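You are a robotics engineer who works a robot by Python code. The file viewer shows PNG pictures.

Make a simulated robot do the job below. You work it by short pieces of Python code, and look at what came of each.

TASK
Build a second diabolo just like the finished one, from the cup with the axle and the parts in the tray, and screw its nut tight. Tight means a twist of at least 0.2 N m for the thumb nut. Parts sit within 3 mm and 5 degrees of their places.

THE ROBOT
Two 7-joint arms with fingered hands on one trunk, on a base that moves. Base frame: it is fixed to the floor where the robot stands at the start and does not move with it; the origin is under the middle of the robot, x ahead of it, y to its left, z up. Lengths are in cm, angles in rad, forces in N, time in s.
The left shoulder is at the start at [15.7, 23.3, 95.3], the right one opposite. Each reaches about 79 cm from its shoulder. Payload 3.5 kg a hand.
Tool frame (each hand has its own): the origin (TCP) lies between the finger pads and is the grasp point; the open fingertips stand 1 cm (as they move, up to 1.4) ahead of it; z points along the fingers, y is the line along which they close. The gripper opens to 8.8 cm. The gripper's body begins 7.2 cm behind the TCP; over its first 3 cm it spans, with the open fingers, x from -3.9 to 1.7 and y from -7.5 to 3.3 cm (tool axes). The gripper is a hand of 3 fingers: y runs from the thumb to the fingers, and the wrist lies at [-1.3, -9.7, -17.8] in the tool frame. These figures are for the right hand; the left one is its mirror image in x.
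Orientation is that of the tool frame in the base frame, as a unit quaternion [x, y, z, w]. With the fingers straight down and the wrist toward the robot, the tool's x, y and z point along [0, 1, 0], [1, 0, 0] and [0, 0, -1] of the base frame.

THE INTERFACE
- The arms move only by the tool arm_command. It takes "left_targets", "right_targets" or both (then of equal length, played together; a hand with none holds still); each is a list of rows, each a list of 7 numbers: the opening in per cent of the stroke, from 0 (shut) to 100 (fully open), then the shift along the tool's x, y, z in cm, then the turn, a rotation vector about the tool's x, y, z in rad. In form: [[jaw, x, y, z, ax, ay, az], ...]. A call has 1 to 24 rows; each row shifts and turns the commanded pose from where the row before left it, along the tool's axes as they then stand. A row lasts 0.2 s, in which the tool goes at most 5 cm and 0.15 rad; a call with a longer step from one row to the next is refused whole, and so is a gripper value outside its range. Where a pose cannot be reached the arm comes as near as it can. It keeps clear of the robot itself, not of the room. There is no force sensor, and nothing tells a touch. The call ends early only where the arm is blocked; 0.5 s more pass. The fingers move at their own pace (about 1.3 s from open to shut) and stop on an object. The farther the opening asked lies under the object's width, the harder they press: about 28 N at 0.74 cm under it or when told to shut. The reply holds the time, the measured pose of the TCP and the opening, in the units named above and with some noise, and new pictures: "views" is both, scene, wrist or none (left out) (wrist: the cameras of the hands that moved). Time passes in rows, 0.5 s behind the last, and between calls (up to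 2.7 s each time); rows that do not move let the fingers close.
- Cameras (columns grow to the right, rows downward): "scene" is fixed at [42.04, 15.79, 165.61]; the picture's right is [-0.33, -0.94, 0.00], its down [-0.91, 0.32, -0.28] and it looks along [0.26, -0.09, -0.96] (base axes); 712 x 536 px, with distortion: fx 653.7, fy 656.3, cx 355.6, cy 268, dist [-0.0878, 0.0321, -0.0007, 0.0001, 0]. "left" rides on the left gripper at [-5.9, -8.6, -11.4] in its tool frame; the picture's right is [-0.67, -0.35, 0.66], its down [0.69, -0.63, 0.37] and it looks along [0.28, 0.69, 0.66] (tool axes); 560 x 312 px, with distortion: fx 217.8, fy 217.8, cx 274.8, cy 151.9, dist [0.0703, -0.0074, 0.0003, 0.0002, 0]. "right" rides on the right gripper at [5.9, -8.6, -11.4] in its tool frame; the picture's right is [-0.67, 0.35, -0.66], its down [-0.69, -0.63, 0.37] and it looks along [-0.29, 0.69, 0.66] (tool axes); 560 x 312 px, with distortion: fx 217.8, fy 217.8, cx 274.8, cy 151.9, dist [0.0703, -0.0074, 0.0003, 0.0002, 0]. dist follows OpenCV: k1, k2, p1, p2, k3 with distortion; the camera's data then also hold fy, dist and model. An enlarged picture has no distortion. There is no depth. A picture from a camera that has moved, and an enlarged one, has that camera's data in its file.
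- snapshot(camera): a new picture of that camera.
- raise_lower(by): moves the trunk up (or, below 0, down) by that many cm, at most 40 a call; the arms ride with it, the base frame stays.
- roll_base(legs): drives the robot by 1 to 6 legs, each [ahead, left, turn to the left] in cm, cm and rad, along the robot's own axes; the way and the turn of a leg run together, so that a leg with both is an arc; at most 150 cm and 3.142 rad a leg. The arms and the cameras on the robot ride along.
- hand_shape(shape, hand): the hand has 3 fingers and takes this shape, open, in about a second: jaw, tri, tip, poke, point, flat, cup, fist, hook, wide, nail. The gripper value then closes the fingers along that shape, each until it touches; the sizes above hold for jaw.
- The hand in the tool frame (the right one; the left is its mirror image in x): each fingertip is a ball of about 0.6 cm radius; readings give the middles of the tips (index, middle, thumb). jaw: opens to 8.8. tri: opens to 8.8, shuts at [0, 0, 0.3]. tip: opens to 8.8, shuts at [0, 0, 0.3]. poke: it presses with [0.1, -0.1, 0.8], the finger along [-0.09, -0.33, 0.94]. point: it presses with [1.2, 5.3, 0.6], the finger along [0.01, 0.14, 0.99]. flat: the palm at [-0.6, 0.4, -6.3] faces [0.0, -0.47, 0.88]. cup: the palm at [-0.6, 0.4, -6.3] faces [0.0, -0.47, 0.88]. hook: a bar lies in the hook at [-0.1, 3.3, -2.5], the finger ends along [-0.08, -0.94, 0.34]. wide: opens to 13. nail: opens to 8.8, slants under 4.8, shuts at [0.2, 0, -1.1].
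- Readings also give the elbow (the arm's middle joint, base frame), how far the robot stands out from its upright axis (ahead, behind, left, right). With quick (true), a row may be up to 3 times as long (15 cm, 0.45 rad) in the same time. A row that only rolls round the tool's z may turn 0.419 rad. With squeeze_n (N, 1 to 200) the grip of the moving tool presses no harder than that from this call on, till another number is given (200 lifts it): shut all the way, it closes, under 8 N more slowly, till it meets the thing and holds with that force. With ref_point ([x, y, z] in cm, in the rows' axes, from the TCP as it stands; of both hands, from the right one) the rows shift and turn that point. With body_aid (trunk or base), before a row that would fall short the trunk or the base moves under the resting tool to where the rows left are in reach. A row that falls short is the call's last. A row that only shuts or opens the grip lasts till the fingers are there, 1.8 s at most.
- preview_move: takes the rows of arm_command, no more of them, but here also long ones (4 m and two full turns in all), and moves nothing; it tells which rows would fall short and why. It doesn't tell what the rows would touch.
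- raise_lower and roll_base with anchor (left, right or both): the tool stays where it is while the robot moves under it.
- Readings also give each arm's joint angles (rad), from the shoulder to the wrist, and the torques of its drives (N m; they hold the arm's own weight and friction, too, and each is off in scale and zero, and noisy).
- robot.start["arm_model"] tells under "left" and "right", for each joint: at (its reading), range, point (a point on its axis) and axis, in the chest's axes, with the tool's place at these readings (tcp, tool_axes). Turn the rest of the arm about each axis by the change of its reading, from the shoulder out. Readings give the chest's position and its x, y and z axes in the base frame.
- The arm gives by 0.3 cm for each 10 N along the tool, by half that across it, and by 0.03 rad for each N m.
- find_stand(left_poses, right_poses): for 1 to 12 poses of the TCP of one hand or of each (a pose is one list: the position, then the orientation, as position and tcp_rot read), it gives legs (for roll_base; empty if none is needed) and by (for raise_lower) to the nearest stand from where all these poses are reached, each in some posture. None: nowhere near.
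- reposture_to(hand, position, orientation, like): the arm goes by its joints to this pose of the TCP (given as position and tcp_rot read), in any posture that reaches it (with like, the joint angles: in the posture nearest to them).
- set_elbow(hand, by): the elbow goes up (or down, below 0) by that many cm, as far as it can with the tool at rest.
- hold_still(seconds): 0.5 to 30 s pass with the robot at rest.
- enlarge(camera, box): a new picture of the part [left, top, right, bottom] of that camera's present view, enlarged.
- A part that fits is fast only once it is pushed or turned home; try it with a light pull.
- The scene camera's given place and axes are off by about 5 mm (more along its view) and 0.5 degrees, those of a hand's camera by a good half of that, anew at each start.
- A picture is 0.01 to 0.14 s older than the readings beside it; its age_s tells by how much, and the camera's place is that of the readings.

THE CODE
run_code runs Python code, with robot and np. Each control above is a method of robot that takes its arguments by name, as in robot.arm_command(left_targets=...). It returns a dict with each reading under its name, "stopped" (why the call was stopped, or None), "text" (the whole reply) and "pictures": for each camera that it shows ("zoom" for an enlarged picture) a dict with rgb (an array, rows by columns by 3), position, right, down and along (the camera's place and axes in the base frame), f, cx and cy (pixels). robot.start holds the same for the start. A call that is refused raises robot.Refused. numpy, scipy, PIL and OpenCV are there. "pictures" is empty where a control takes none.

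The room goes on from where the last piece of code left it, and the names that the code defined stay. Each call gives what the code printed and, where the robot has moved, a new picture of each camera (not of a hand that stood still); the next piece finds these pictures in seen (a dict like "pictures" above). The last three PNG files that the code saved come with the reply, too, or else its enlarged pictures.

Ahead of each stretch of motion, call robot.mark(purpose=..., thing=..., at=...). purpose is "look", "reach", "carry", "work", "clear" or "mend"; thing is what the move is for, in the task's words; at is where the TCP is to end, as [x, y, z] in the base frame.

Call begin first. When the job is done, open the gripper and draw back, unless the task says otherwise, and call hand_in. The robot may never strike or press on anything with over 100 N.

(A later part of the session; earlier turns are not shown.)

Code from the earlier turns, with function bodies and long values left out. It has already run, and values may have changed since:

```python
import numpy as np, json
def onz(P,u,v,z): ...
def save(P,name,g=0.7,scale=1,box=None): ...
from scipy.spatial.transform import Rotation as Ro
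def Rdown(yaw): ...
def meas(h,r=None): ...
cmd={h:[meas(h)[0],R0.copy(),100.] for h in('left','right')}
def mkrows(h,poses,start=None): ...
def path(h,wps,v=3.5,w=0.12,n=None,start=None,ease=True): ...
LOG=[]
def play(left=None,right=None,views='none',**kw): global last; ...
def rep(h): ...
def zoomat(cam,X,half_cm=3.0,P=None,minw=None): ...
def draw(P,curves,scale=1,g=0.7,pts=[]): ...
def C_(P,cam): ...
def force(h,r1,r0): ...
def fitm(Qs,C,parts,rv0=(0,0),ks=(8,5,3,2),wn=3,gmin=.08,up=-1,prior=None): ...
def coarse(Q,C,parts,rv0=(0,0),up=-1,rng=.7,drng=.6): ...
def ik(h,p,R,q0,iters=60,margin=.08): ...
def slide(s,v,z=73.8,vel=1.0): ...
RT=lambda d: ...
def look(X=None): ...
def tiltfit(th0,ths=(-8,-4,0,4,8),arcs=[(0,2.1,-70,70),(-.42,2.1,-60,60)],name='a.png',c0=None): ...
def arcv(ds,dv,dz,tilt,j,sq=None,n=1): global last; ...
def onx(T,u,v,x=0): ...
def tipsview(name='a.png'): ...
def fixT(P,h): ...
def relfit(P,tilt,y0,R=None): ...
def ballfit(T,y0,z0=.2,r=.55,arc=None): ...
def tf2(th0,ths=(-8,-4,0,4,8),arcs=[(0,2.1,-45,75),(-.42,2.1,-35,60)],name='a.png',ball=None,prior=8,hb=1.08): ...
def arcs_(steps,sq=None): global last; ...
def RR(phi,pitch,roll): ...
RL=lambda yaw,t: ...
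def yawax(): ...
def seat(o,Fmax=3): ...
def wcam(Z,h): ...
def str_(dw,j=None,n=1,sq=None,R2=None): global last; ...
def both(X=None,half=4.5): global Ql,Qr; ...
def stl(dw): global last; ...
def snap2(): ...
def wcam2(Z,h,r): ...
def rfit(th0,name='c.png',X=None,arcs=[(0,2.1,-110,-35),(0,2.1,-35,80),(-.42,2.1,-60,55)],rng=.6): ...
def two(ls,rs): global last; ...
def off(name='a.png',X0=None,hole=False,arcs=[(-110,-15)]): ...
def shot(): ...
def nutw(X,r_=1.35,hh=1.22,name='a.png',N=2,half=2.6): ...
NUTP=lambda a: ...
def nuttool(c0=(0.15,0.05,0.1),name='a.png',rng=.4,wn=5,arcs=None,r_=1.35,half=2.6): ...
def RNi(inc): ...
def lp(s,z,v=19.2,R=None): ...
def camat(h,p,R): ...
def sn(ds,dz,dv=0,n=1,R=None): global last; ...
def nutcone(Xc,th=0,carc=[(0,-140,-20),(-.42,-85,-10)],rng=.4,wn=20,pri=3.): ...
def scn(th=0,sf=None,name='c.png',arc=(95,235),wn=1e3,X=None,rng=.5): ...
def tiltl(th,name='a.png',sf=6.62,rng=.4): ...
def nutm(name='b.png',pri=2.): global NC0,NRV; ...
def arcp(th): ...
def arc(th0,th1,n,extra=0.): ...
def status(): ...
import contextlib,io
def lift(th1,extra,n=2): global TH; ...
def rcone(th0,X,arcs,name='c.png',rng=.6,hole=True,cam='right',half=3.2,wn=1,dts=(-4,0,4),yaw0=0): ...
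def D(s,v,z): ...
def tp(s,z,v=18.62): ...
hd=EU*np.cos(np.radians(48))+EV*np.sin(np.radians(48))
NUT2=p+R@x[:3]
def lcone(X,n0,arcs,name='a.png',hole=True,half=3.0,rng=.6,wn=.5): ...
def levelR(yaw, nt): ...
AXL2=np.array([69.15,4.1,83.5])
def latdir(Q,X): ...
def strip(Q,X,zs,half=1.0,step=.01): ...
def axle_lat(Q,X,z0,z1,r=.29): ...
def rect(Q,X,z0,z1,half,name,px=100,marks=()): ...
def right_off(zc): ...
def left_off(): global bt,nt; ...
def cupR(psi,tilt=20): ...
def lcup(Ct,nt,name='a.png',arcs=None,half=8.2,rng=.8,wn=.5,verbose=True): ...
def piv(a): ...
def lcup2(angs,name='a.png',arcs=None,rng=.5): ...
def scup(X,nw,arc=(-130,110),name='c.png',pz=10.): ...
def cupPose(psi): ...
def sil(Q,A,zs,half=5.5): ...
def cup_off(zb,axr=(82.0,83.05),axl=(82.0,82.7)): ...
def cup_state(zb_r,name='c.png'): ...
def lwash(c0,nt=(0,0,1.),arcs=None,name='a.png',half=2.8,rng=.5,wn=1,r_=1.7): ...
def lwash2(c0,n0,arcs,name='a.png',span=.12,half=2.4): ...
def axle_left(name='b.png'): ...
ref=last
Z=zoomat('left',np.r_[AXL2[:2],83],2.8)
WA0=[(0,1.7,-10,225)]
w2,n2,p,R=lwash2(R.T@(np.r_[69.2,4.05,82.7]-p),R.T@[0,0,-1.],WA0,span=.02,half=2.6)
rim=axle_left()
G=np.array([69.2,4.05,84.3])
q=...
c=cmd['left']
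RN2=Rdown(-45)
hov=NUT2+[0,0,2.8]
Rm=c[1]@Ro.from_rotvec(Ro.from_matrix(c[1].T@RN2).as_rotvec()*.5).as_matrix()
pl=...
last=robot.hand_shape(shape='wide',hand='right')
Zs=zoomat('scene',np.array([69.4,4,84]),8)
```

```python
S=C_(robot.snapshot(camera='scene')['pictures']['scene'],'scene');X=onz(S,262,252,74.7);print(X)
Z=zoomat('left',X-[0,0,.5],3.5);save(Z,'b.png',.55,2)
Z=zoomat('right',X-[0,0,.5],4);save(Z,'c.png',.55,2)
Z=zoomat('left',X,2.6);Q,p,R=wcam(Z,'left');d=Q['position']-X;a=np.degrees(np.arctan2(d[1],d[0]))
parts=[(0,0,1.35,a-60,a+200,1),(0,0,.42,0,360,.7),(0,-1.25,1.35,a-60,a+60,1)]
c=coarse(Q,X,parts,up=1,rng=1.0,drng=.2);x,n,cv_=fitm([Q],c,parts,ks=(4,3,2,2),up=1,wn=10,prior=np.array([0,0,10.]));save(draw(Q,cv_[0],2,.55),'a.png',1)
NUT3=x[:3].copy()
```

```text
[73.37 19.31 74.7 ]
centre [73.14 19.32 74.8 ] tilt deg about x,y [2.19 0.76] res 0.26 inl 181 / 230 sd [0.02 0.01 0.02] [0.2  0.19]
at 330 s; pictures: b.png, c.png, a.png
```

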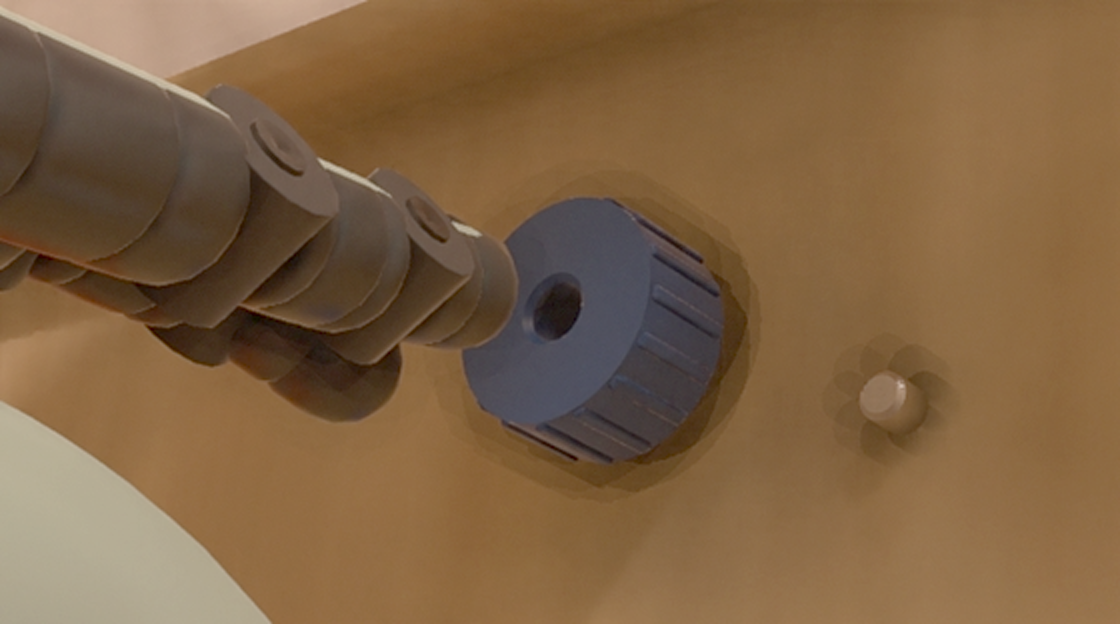

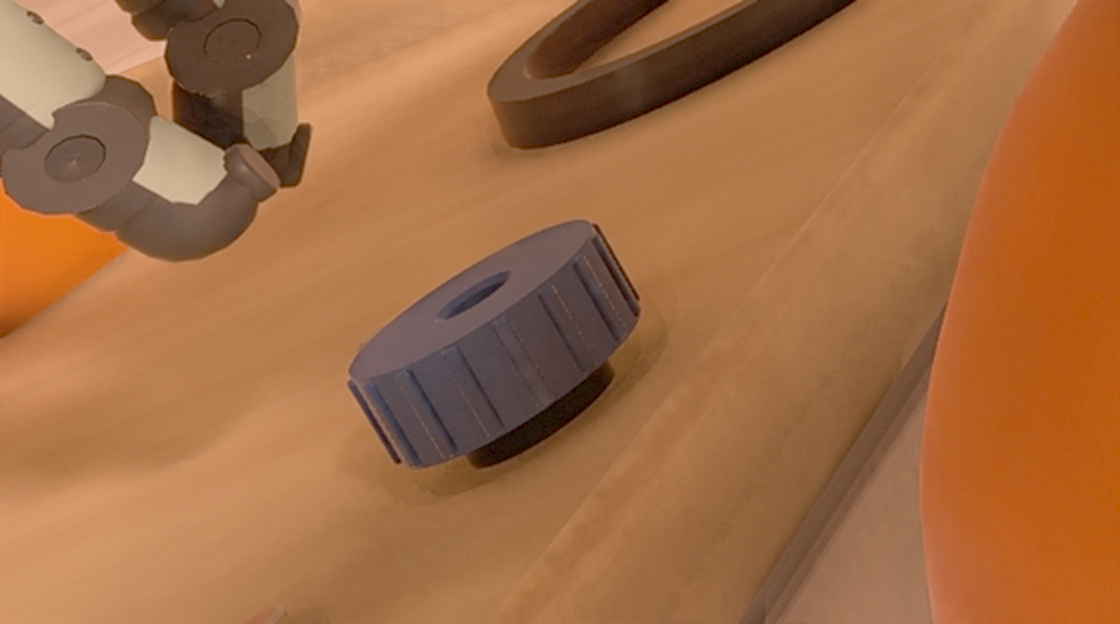

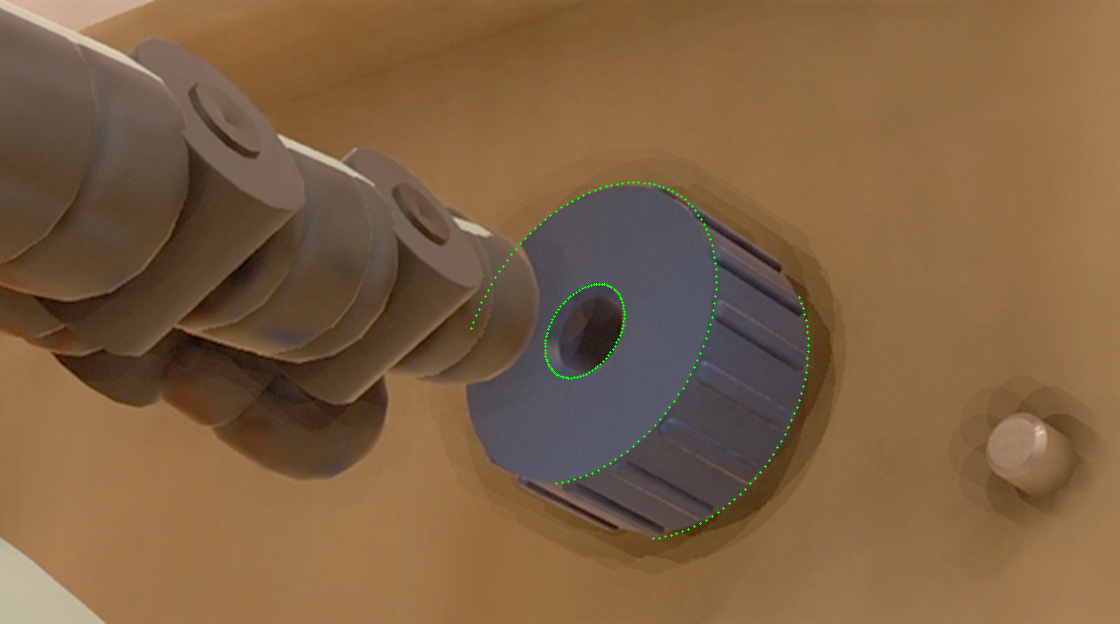

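```python
RN3=Rdown(-20);c=cmd['left'];NUT3[2]=74.75
gl=NUT3+[0,0,.9]-RN3@[0,.05,0]
pl=path('left',[(gl+[-.3,.3,1.6],RN3,50),(gl,RN3,50)],n=10)
RH=RR(48,30,0);HP=np.array([-.13,0,-.6]);AH=np.array([69.25,3.95,75.4]);gr=AH-RH@HP
pr=path('right',[(gr-hd*3.0+[0,0,2.2],RH,100),(gr+[0,0,.6],RH,100),(gr,RH,100)],n=10)
print(robot.preview_move(left_targets=mkrows('left',pl))['text'].split('\n')[0][:200]);print(robot.preview_move(right_targets=mkrows('right',pr))['text'][:300])
robot.mark(purpose='reach',thing='thumb nut (left hand) and lower cup (right hand)',at=(gl-[0,0,1.2]).tolist())
with contextlib.redirect_stdout(io.StringIO()): play(left=pl,right=pr)
rep('left');rep('right');ref=last;refR=last
x2,Q2=nutw(NUT3)
Zs=zoomat('scene',np.array([69.4,4,78]),10);save(Zs,'c.png',.55,1.3)
Z=zoomat('right',np.array([69.3,4,76.5]),9);save(Z,'b.png',.55,2)
```

```text
every row is in reach
every row is in reach
right fingertips at the last pose, as now bent (base frame): [[74.7, -0.4, 76.4], [74.2, -0.5, 75.1], [63.4, 7.6, 75.9]]
left p [72.93 19.38 75.92] err [-0.16  0.04  0.27] rot err deg [-0.2   0.28 -0.04] gap 4.31 
  tips [[-0.72, 2.7, 0.46], [0.67, 2.76, 0.33], [0.01, -2.87, 0.24]] 
  q [1.508, 0.974, -0.815, 1.414, 1.499, -1.36, 0.761] elbow [40.47, 39.8, 89.31]
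right p [69.49  4.42 75.36] err [-0.1  -0.    0.15] rot err deg [ 0.38 -0.08 -0.03] gap 12.92 
  tips [[0.58, 7.06, -1.21], [-0.93, 7.06, -1.13], [0.07, -7.08, -1.2]] 
  q [2.241, 0.564, -2.128, 1.691, 0.632, -1.168, -2.475] elbow [45.39, -23.16, 102.79]
centre [73.22 19.42 74.65] tilt deg about x,y [-0.54  1.95] res 0.35 inl 169 / 267 sd [0.01 0.   0.02] [0.21 0.14]
   tool [0.15 0.19 1.24]
at 333 s; pictures: scene, right, left, a.png, c.png, b.png
```

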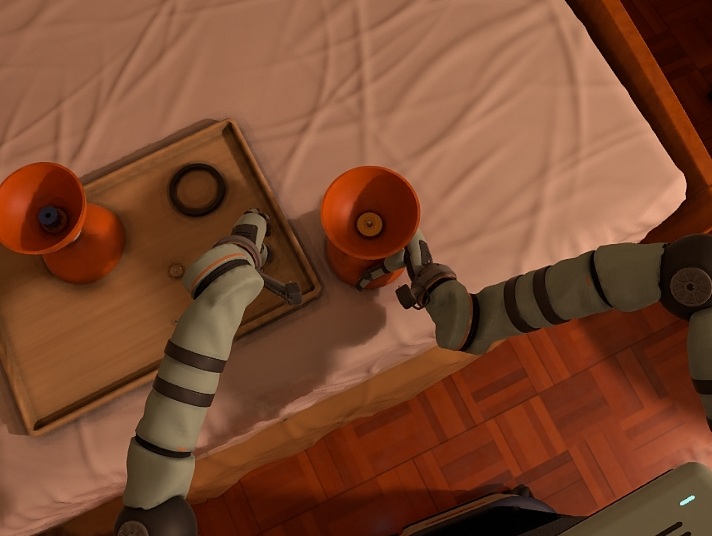

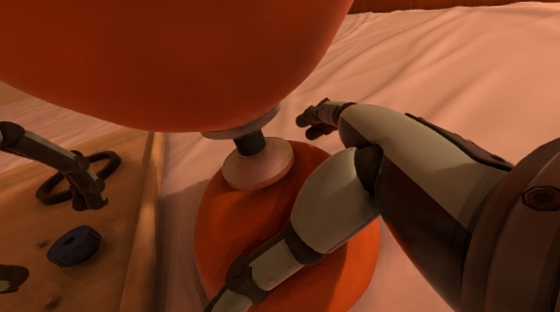

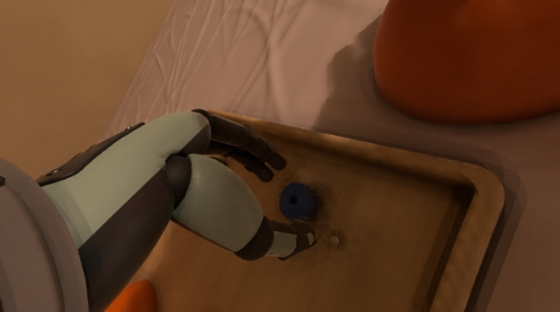

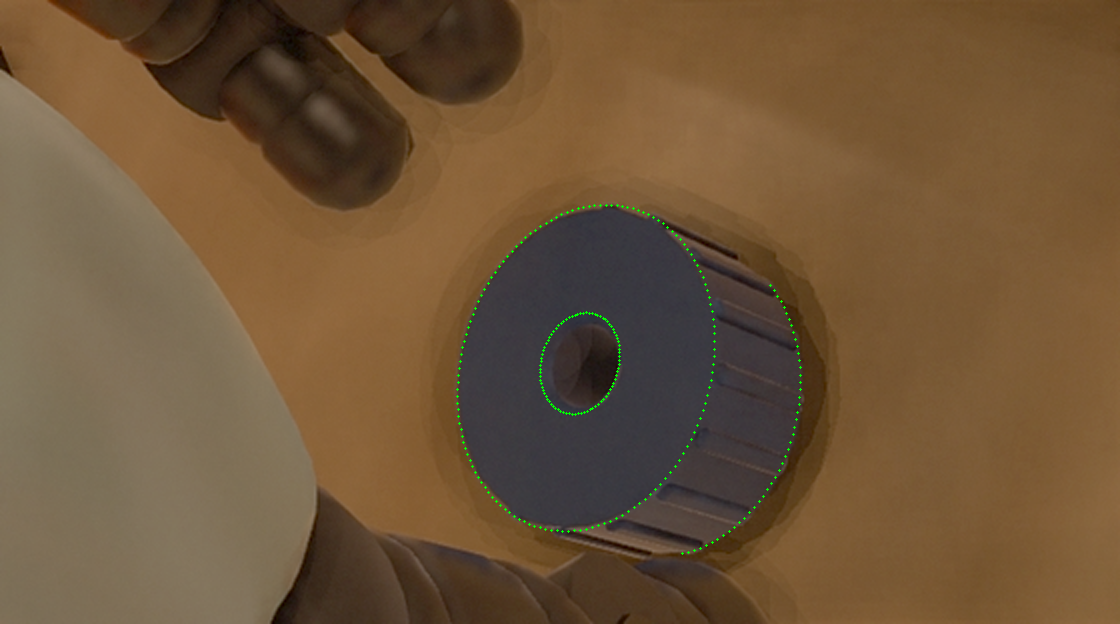

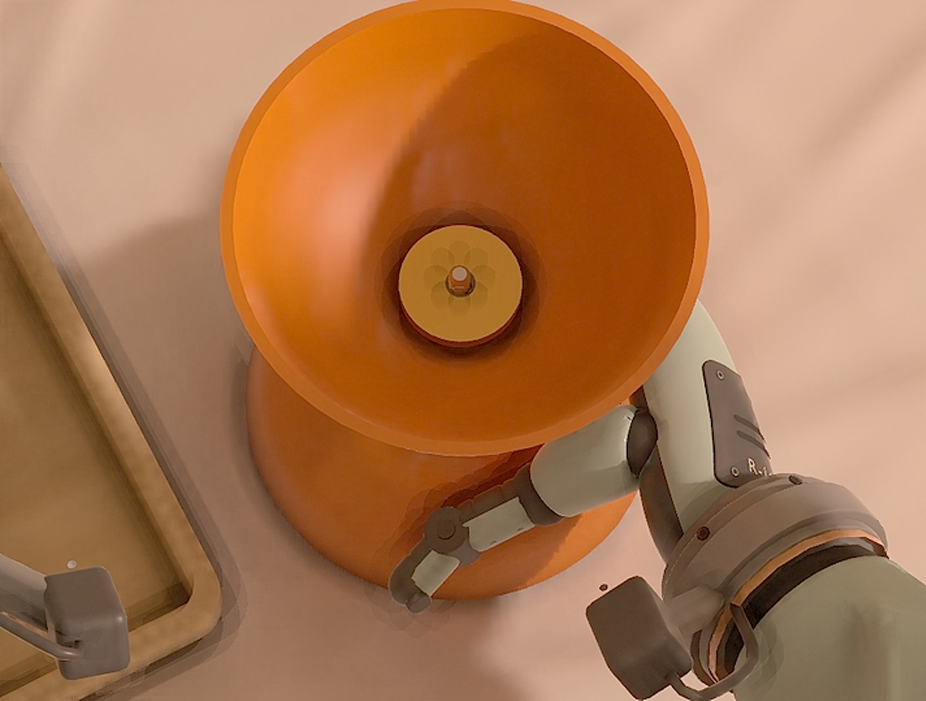

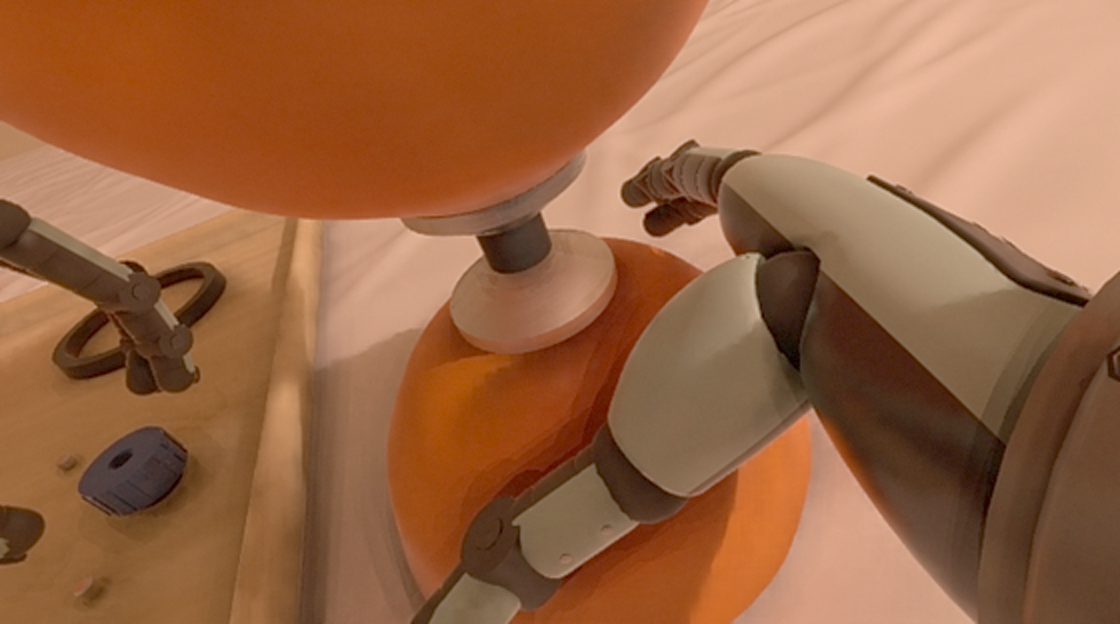

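```python
c=cmd['left'];p,R=meas('left');nt_=np.array([.15,.19,1.24]);g=c[0]+RN3@(nt_-[0,.05,-.3])
pl=path('left',[(g,RN3,42)],n=5)
cr=cmd['right'];pr=[(cr[0],RH,j) for j in (96,92,88,84,80)]
robot.mark(purpose='reach',thing='thumb nut (left hand) and lower cup (right hand)',at=g.tolist())
with contextlib.redirect_stdout(io.StringIO()): play(left=pl,right=pr,squeeze_n=12)
rep('left');rep('right');print(force('right',last,refR)[0])
NC0=np.array([0,.05,-.3]);NRV=(.035,0);x=nutm('a.png')
def diabolo_scene(name='c.png',arc=(-150,120)):
    Zs=zoomat('scene',np.array([69.4,4,82]),10);Qs=C_(Zs,'scene');X=np.r_[DS[:2],87.85];parts=[(0,0,6.4,arc[0],arc[1],1)];s=io.StringIO()
    with contextlib.redirect_stdout(s):
        c_=coarse(Qs,X,parts,up=1,rng=1.0,drng=0);x,n,cv_=fitm([Qs],c_,parts,ks=(5,3,2,2),up=1,wn=30,prior=np.array([0,0,100.]))
    save(draw(Qs,cv_[0],1.3,.55),name,1);print('scene rim',x[:3],np.degrees(x[3:]),s.getvalue().split('res')[1].strip());return x[:3]
DS=np.array([69.38,4.05,87.85]);DS=diabolo_scene()
```

```text
left p [73.15 19.52 74.2 ] err [-0.12  0.09  0.09] rot err deg [-0.2   0.28 -0.04] gap 3.66 
  tips [[-0.76, 2.37, 0.48], [0.75, 2.52, 0.27], [0.08, -2.48, 0.23]] 
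  q [1.482, 0.96, -0.819, 1.395, 1.47, -1.321, 0.738] elbow [40.15, 39.6, 88.81]
right p [69.5   4.41 75.35] err [-0.09 -0.01  0.14] rot err deg [ 0.43 -0.16 -0.05] gap 11.4 
  tips [[0.43, 5.95, -0.43], [-0.88, 6.09, -0.41], [0.02, -6.27, -0.62]] 
  q [2.241, 0.564, -2.128, 1.689, 0.632, -1.168, -2.475] elbow [45.39, -23.16, 102.79]
[-0.6  -0.54  0.45]
nut tool [-0.06  0.06 -0.49] [ 2.39 -0.12] incl -2.5 side -0.8 bossF [16.93 17.13 72.91] bossR [15.3  17.13 72.98]  0.23 inl 90 / 112 
scene rim [69.38  4.06 87.86] [-0.15 -0.05] 0.0 inl 338 / 338 sd [0.   0.   0.01] [0.07 0.08]
at 334 s; pictures: scene, right, left, a.png, c.png
```

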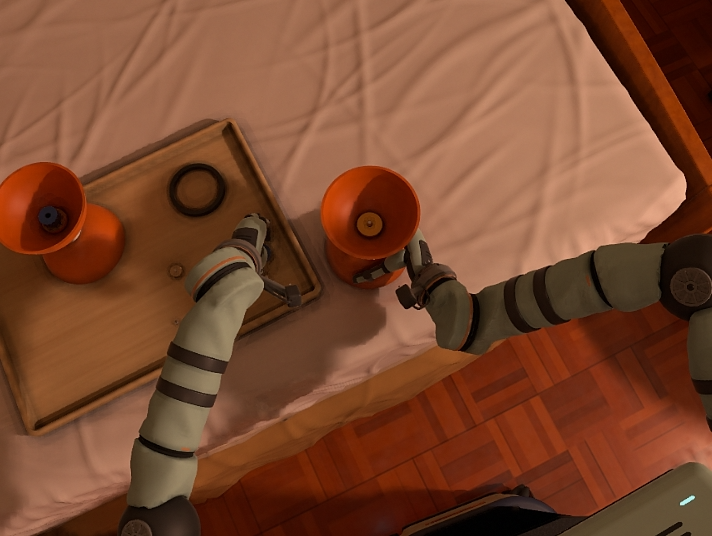

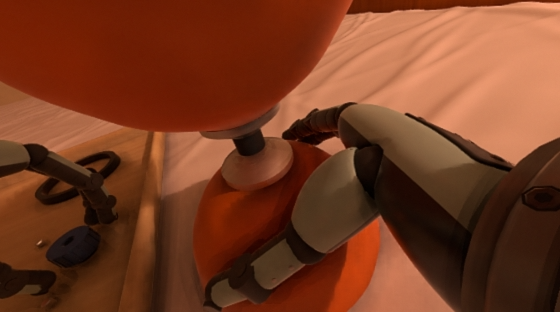

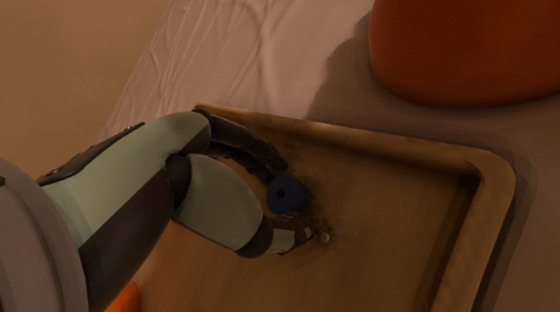

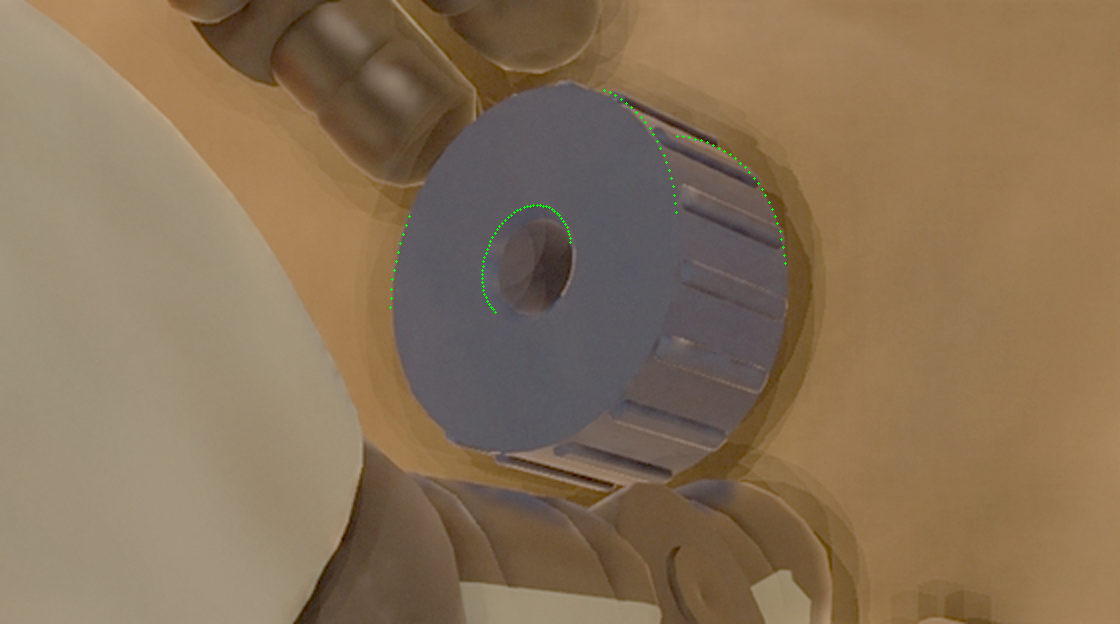

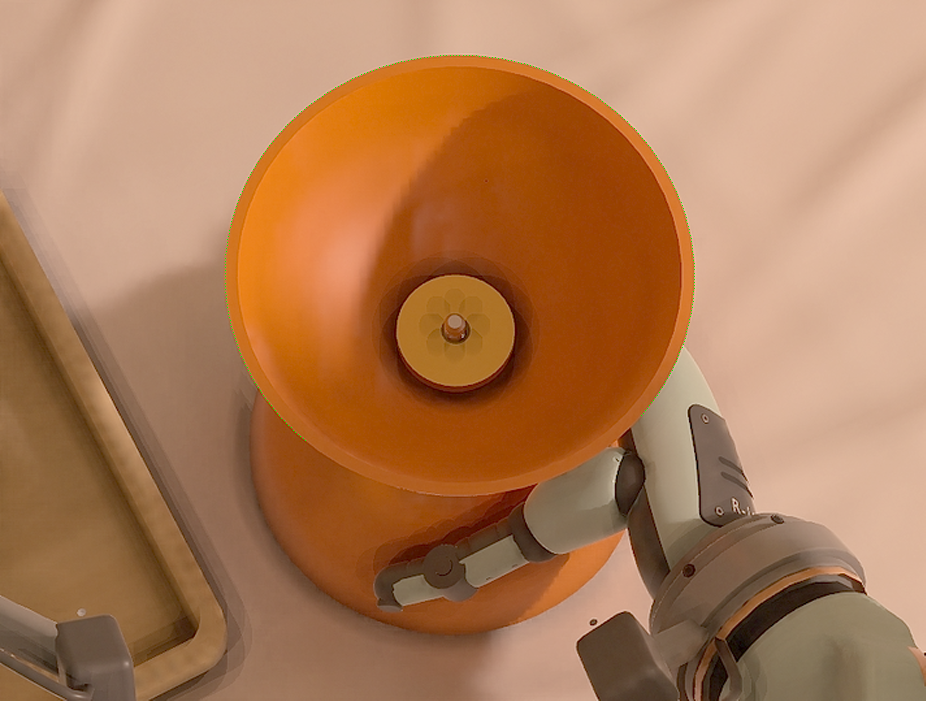

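```python
c=cmd['left'];g=c[0]+RN3@[-.04,0,-.14]
with contextlib.redirect_stdout(io.StringIO()): play(left=[(g,RN3,36)]+[(g,RN3,0)]*4,squeeze_n=20)
rep('left');rep('right');print(force('right',last,refR)[0],force('left',last,ref)[0])
NC0=np.array([0,.1,-.35]);x=nutm('a.png');DS=diabolo_scene()
```

```text
left p [73.16 19.41 74.34] err [-0.1   0.02  0.09] rot err deg [-0.04  0.25 -0.11] gap 1.63 
  tips [[-0.68, 1.19, 0.34], [0.87, 1.29, 0.34], [0.03, -1.34, 0.18]] 
  q [1.485, 0.962, -0.817, 1.396, 1.471, -1.325, 0.74] elbow [40.61, 39.57, 88.49]
right p [69.62  4.38 75.32] err [ 0.03 -0.04  0.11] rot err deg [ 0.37 -0.26 -0.06] gap 10.51 
  tips [[0.57, 5.44, -0.11], [-0.93, 5.9, -0.17], [0.07, -5.99, -0.41]] 
  q [2.243, 0.564, -2.128, 1.691, 0.634, -1.169, -2.475] elbow [45.39, -23.16, 102.79]
[ 1.66 -1.72  0.88] [ 0.51 -0.06 -0.  ]
nut tool [ 0.03  0.26 -0.37] [ 7.45 -4.47] incl -8.9 side 0.7 bossF [16.94 16.96 72.82] bossR [15.32 16.96 73.07]  0.4 inl 77 / 107 
scene rim [69.36  4.12 87.85] [-0.16 -0.11] 0.01 inl 338 / 338 sd [0. 0. 0.] [0.07 0.08]
at 336 s; pictures: scene, right, left, a.png, c.png
```

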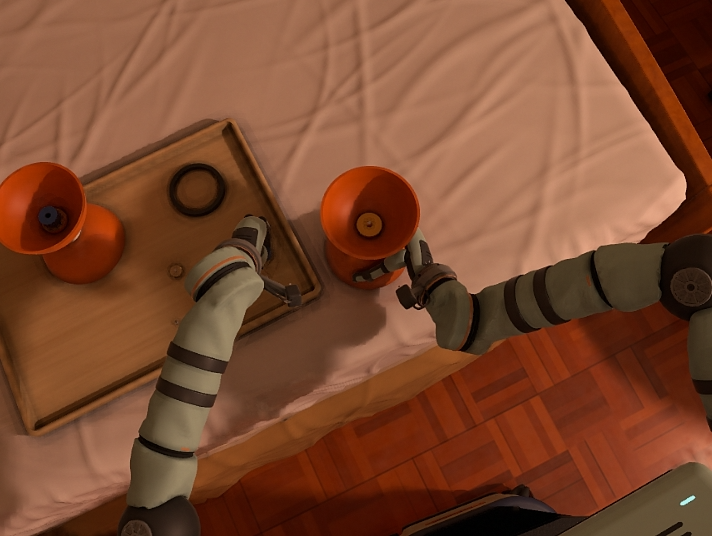

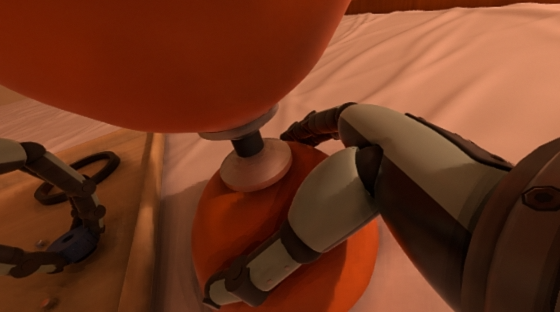

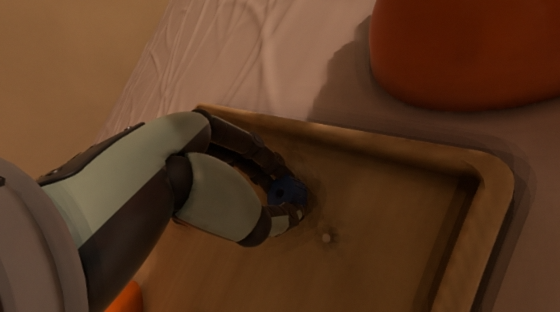

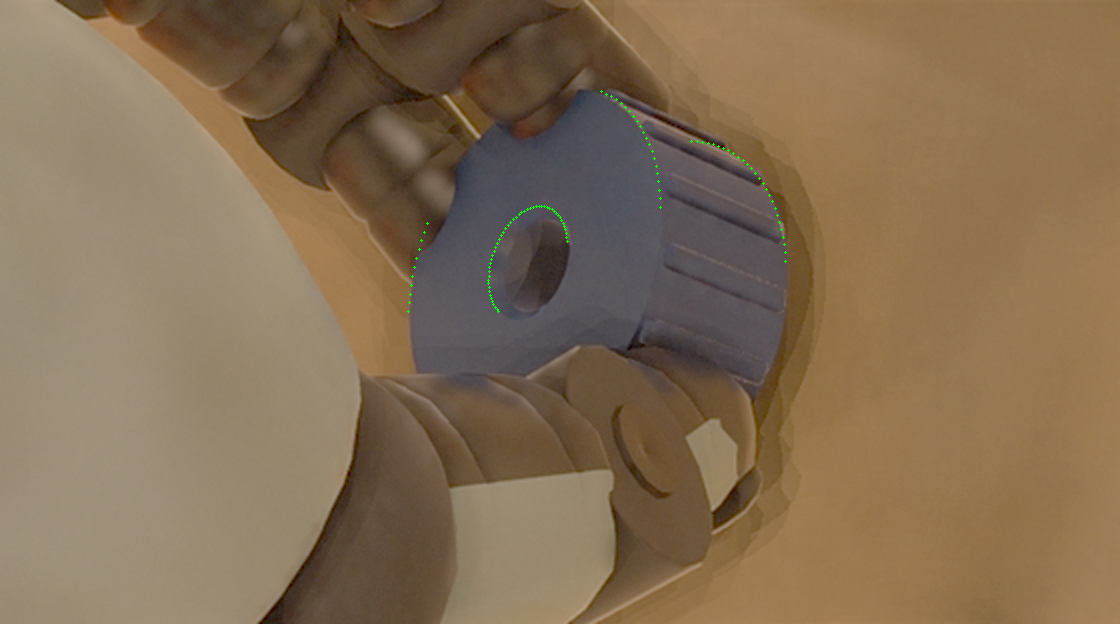

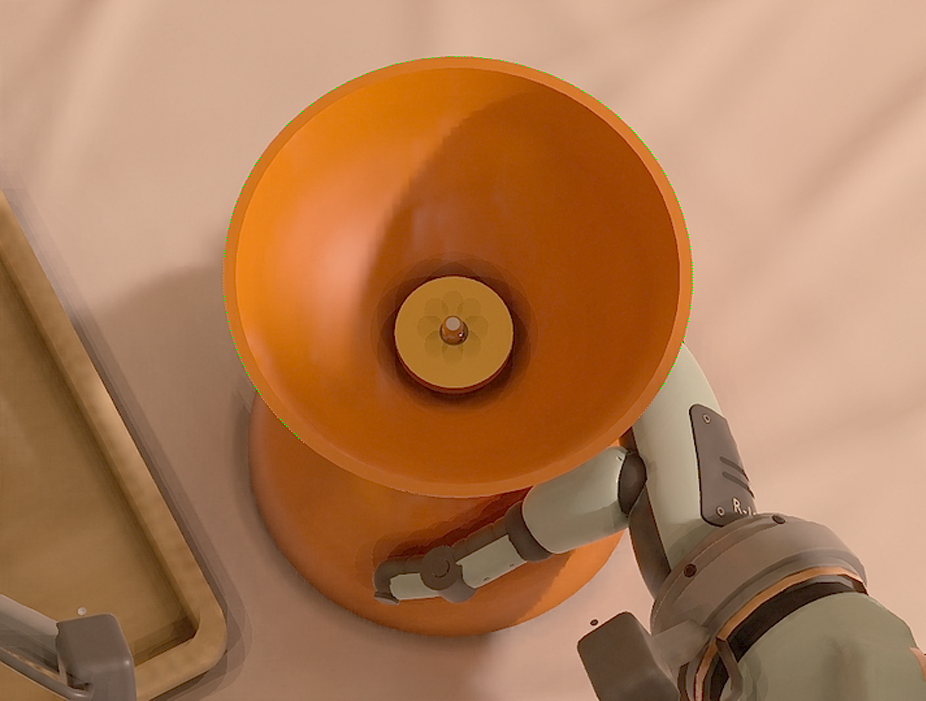

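```python
import inspect
print(last['text'])
save(robot.snapshot(camera='scene')['pictures']['scene'],'a.png',.7,1.5)
save(robot.snapshot(camera='left')['pictures']['left'],'b.png',.6,2)
save(robot.snapshot(camera='right')['pictures']['right'],'c.png',.6,2)
```

```text
time: 336.1
left_position: [73.16, 19.41, 74.34]
left_tcp_rot: [0.82, 0.573, -0.002, -0.001]
left_finger_gap: 1.63
left_shape: tri
left_fingertips: [[-0.68, 1.19, 0.34], [0.87, 1.29, 0.34], [0.03, -1.34, 0.18]]
left_joint angles: [1.485, 0.962, -0.817, 1.396, 1.471, -1.325, 0.74]
left_joint torques: [13.37, 6.23, 5.82, 1.03, -0.01, 0.26, 0.06]
left_elbow: [40.61, 39.57, 88.49]
right_position: [69.62, 4.38, 75.32]
right_tcp_rot: [0.769, 0.393, 0.448, -0.229]
right_finger_gap: 10.51
right_shape: wide
right_fingertips: [[0.57, 5.44, -0.11], [-0.93, 5.9, -0.17], [0.07, -5.99, -0.41]]
right_joint angles: [2.243, 0.564, -2.128, 1.691, 0.634, -1.169, -2.475]
right_joint torques: [13.87, 3.34, 4.81, -1.38, -0.44, 0.1, 0.01]
right_elbow: [45.39, -23.16, 102.79]
left joints allow a turn about the tool's z of: [1.222, -1.92]
trunk travel left (down, up): [-5.5, 40.0]
robot x, y, heading: [0.01, -0.0, 0.003]
stands out: [78.0, 24.6, 47.2, 30.3]
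chest position: [9.84, 0.02, 95.24]
chest axes: [[0.9115, -0.0002, -0.4114], [0.0, 1.0, -0.0005], [0.4114, 0.0005, 0.9115]]
at 336 s; pictures: a.png, b.png, c.png
```

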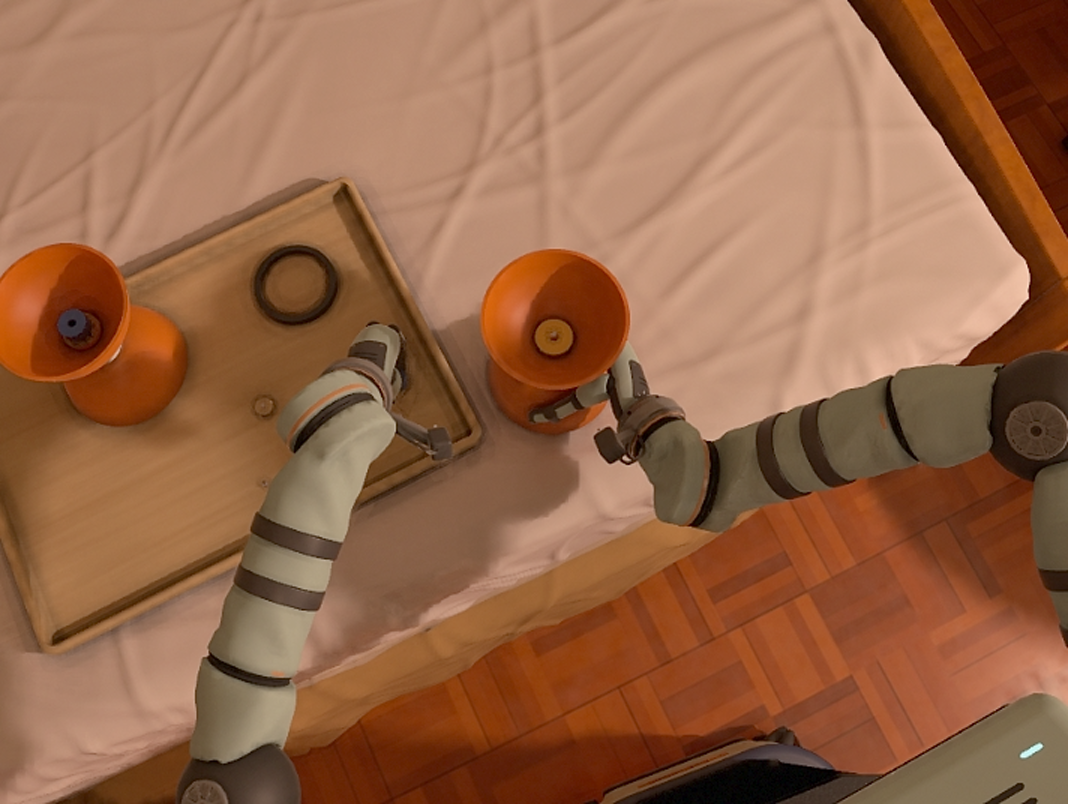

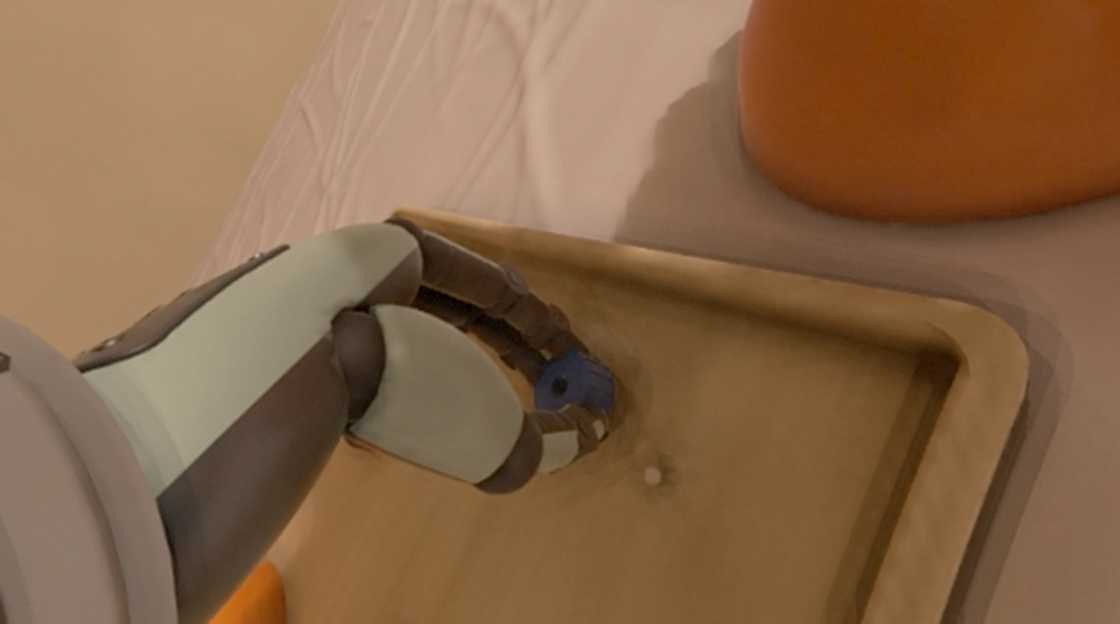

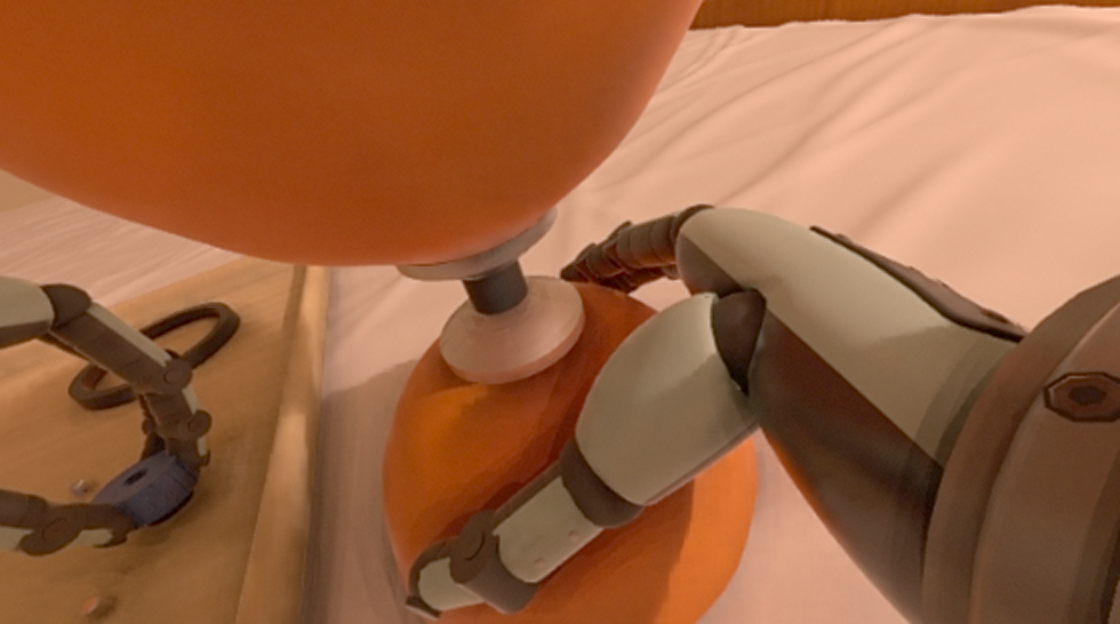

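```python
p,R=meas('left');X=p+R@[0,.2,-.35]
Z=zoomat('right',X,2.6);save(Z,'a.png',.55,2)
Qr,_,_=wcam(Z,'right')
print(Qr['position'],X)
x=nutm('b.png')
```

```text
[58.69  3.45 85.85] [73.35 19.34 74.69]
nut tool [ 0.03  0.09 -0.43] [ 3.19 -5.78] incl -5.7 side 3.8 bossF [16.89 16.93 72.91] bossR [15.26 16.94 73.07]  0.47 inl 61 / 98
at 336 s; pictures: a.png, b.png
```

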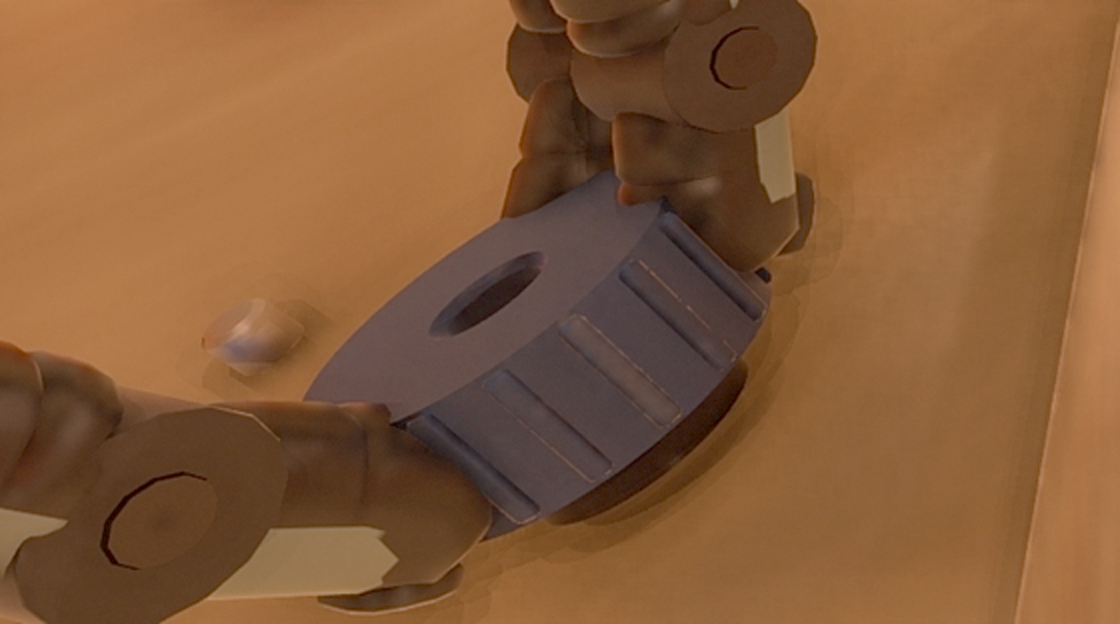

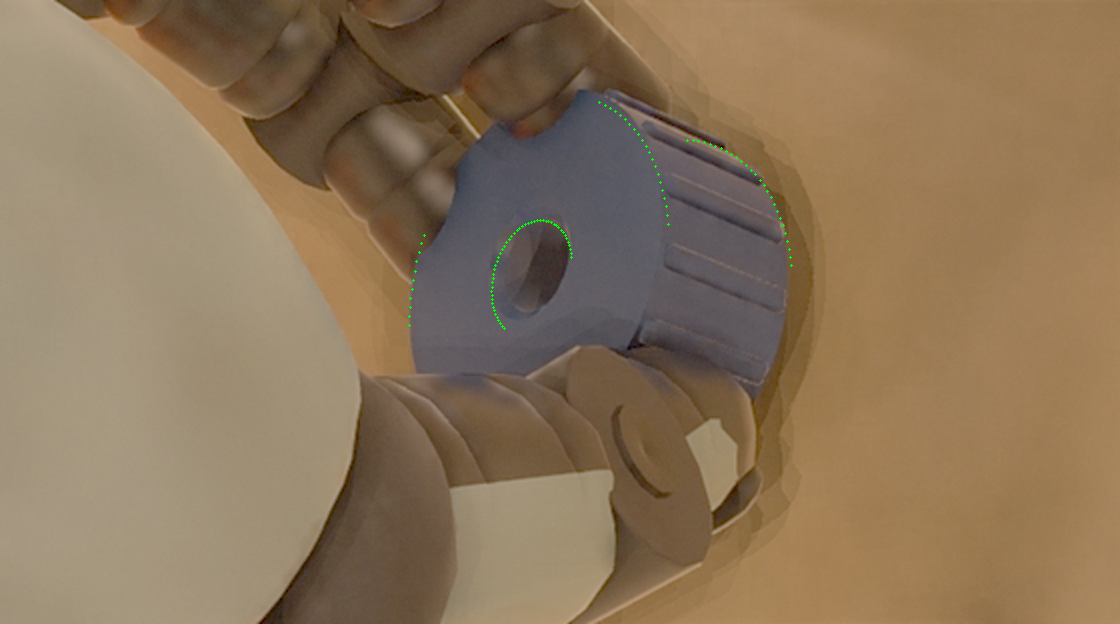

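```python
d=Qr['position']-X;az=np.degrees(np.arctan2(d[1],d[0]));print(az)
parts=[(0,0,1.35,az-35,az+45,1),(0,0,1.35,az+150,az+235,1),(0,0,.42,0,360,1),(0,-1.28,1.35,az-35,az+45,1),(0,-1.78,.82,az-30,az+40,1)]
for rv in[(0,0),(.08,0),(-.08,0),(0,.08),(0,-.08)]:
    c=coarse(Qr,X,parts,up=1,rng=.8,drng=.4,rv0=rv);x,n,cv_=fitm([Qr],c,parts,ks=(5,4,3,2,2),up=1,wn=.5,rv0=rv)
    print('   n tool',R.T@n)
save(draw(Qr,cv_[0],2,.55),'a.png',1)
```

```text
-132.68575331057662
centre [73.08 19.07 74.94] tilt deg about x,y [-2.61  8.05] res 0.24 inl 174 / 203 sd [0.01 0.02 0.01] [0.09 0.13]
   n tool [ 0.09  0.11 -0.99]
centre [73.02 18.78 75.31] tilt deg about x,y [ 3.62 -0.55] res 0.55 inl 71 / 135 sd [0.02 0.03 0.02] [0.14 0.21]
   n tool [-0.06  0.01 -1.  ]
centre [73.08 19.06 74.94] tilt deg about x,y [-2.61  8.06] res 0.24 inl 174 / 203 sd [0.01 0.02 0.01] [0.09 0.13]
   n tool [ 0.09  0.11 -0.99]
centre [73.08 19.06 74.94] tilt deg about x,y [-2.61  8.06] res 0.24 inl 175 / 203 sd [0.01 0.02 0.01] [0.1  0.13]
   n tool [ 0.09  0.11 -0.99]
centre [73.13 19.88 74.41] tilt deg about x,y [-1.66 -4.92] res 0.63 inl 63 / 131 sd [0.03 0.04 0.03] [0.27 0.24]
   n tool [-0.   -0.09 -1.  ]
at 336 s; pictures: a.png
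```

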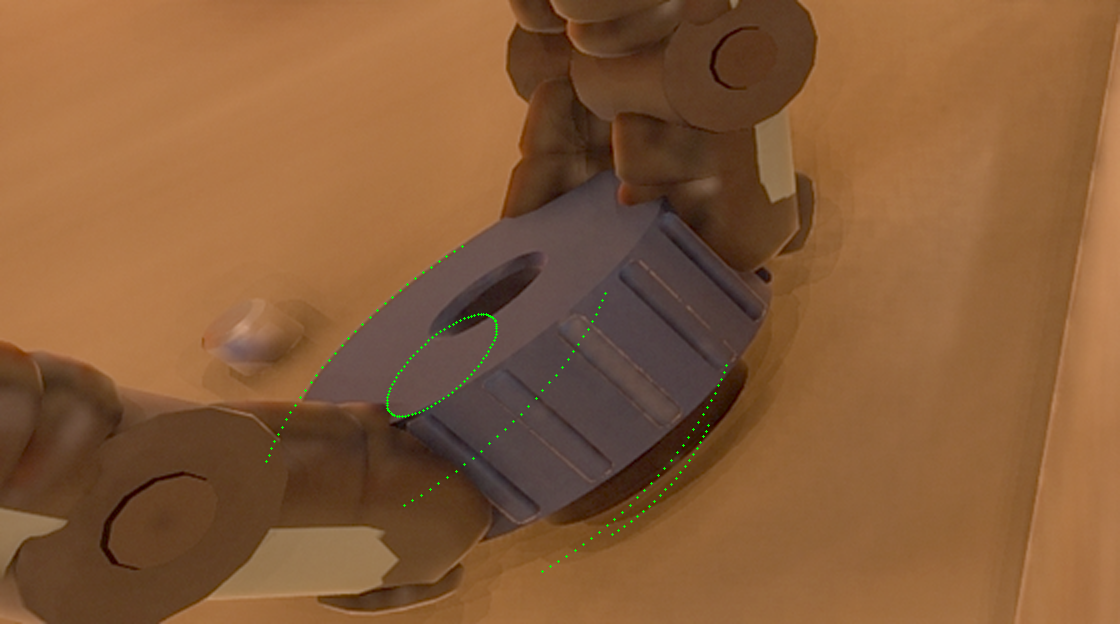

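```python
p0=cmd['left'][0].copy()
robot.mark(purpose='carry',thing='thumb nut',at=[69.2,4.1,85])
play(left=path('left',[(p0+[0,0,4.0],RN3,0)],v=.9),squeeze_n=20)
def nutR(name='a.png',nw0=None):
    p,R=meas('left');X=p+R@NC0
    Z=zoomat('right',X,2.6);Qr,_,_=wcam(Z,'right');d=Qr['position']-X;az=np.degrees(np.arctan2(d[1],d[0]))
    parts=[(0,0,1.35,az-35,az+45,1),(0,0,1.35,az+150,az+235,1),(0,0,.42,0,360,1),(0,-1.28,1.35,az-35,az+45,1),(0,-1.78,.82,az-30,az+40,1)]
    n0=R@Ro.from_rotvec([NRV[0],NRV[1],0]).as_matrix()@[0,0,-1];best=None
    for dx in(-.06,0,.06):
      for dy in(-.06,0,.06):
        rv=(-n0[1]+dx,n0[0]+dy);s=io.StringIO()
        with contextlib.redirect_stdout(s):
            c=coarse(Qr,X,parts,up=1,rng=.8,drng=.4,rv0=rv);x,n,cv_=fitm([Qr],c,parts,ks=(5,4,3,2,2),up=1,wn=.5,rv0=rv)
        inl=int(s.getvalue().split('inl')[1].split('/')[0])
        if best is None or inl>best[0]: best=(inl,x,n,cv_,s.getvalue())
    inl,x,n,cv_,txt=best;print(txt,'   n tool',(R.T@n).round(3),'c tool',R.T@(x[:3]-p));save(draw(Qr,cv_[0],2,.55),name,1);return x,R.T@n
x=nutm('b.png');xr,nt=nutR()
```

```text
left p [73.2  19.18 78.31] err [-0.06 -0.21  0.06] rot err deg [-0.01  0.41  0.05] gap 1.47 
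  tips [[-0.78, 1.1, 0.3], [0.72, 1.32, 0.29], [0.0, -1.19, 0.13]] 
  q [1.555, 0.977, -0.805, 1.395, 1.545, -1.41, 0.764] elbow [40.59, 39.76, 90.75]
nut tool [ 0.07  0.28 -0.38] [ 8.33 -6.95] incl -10.9 side 2.5 bossF [16.87 16.82 76.84] bossR [15.26 16.83 77.15]  0.33 inl 70 / 107 
centre [73.21 18.86 78.87] tilt deg about x,y [-3.17 10.87] res 0.04 inl 192 / 200 sd [0.02 0.02 0.01] [0.07 0.1 ]
    n tool [ 0.11  0.15 -0.98] c tool [-0.3   0.11 -0.56]
at 338 s; pictures: scene, right, left, b.png, a.png
```

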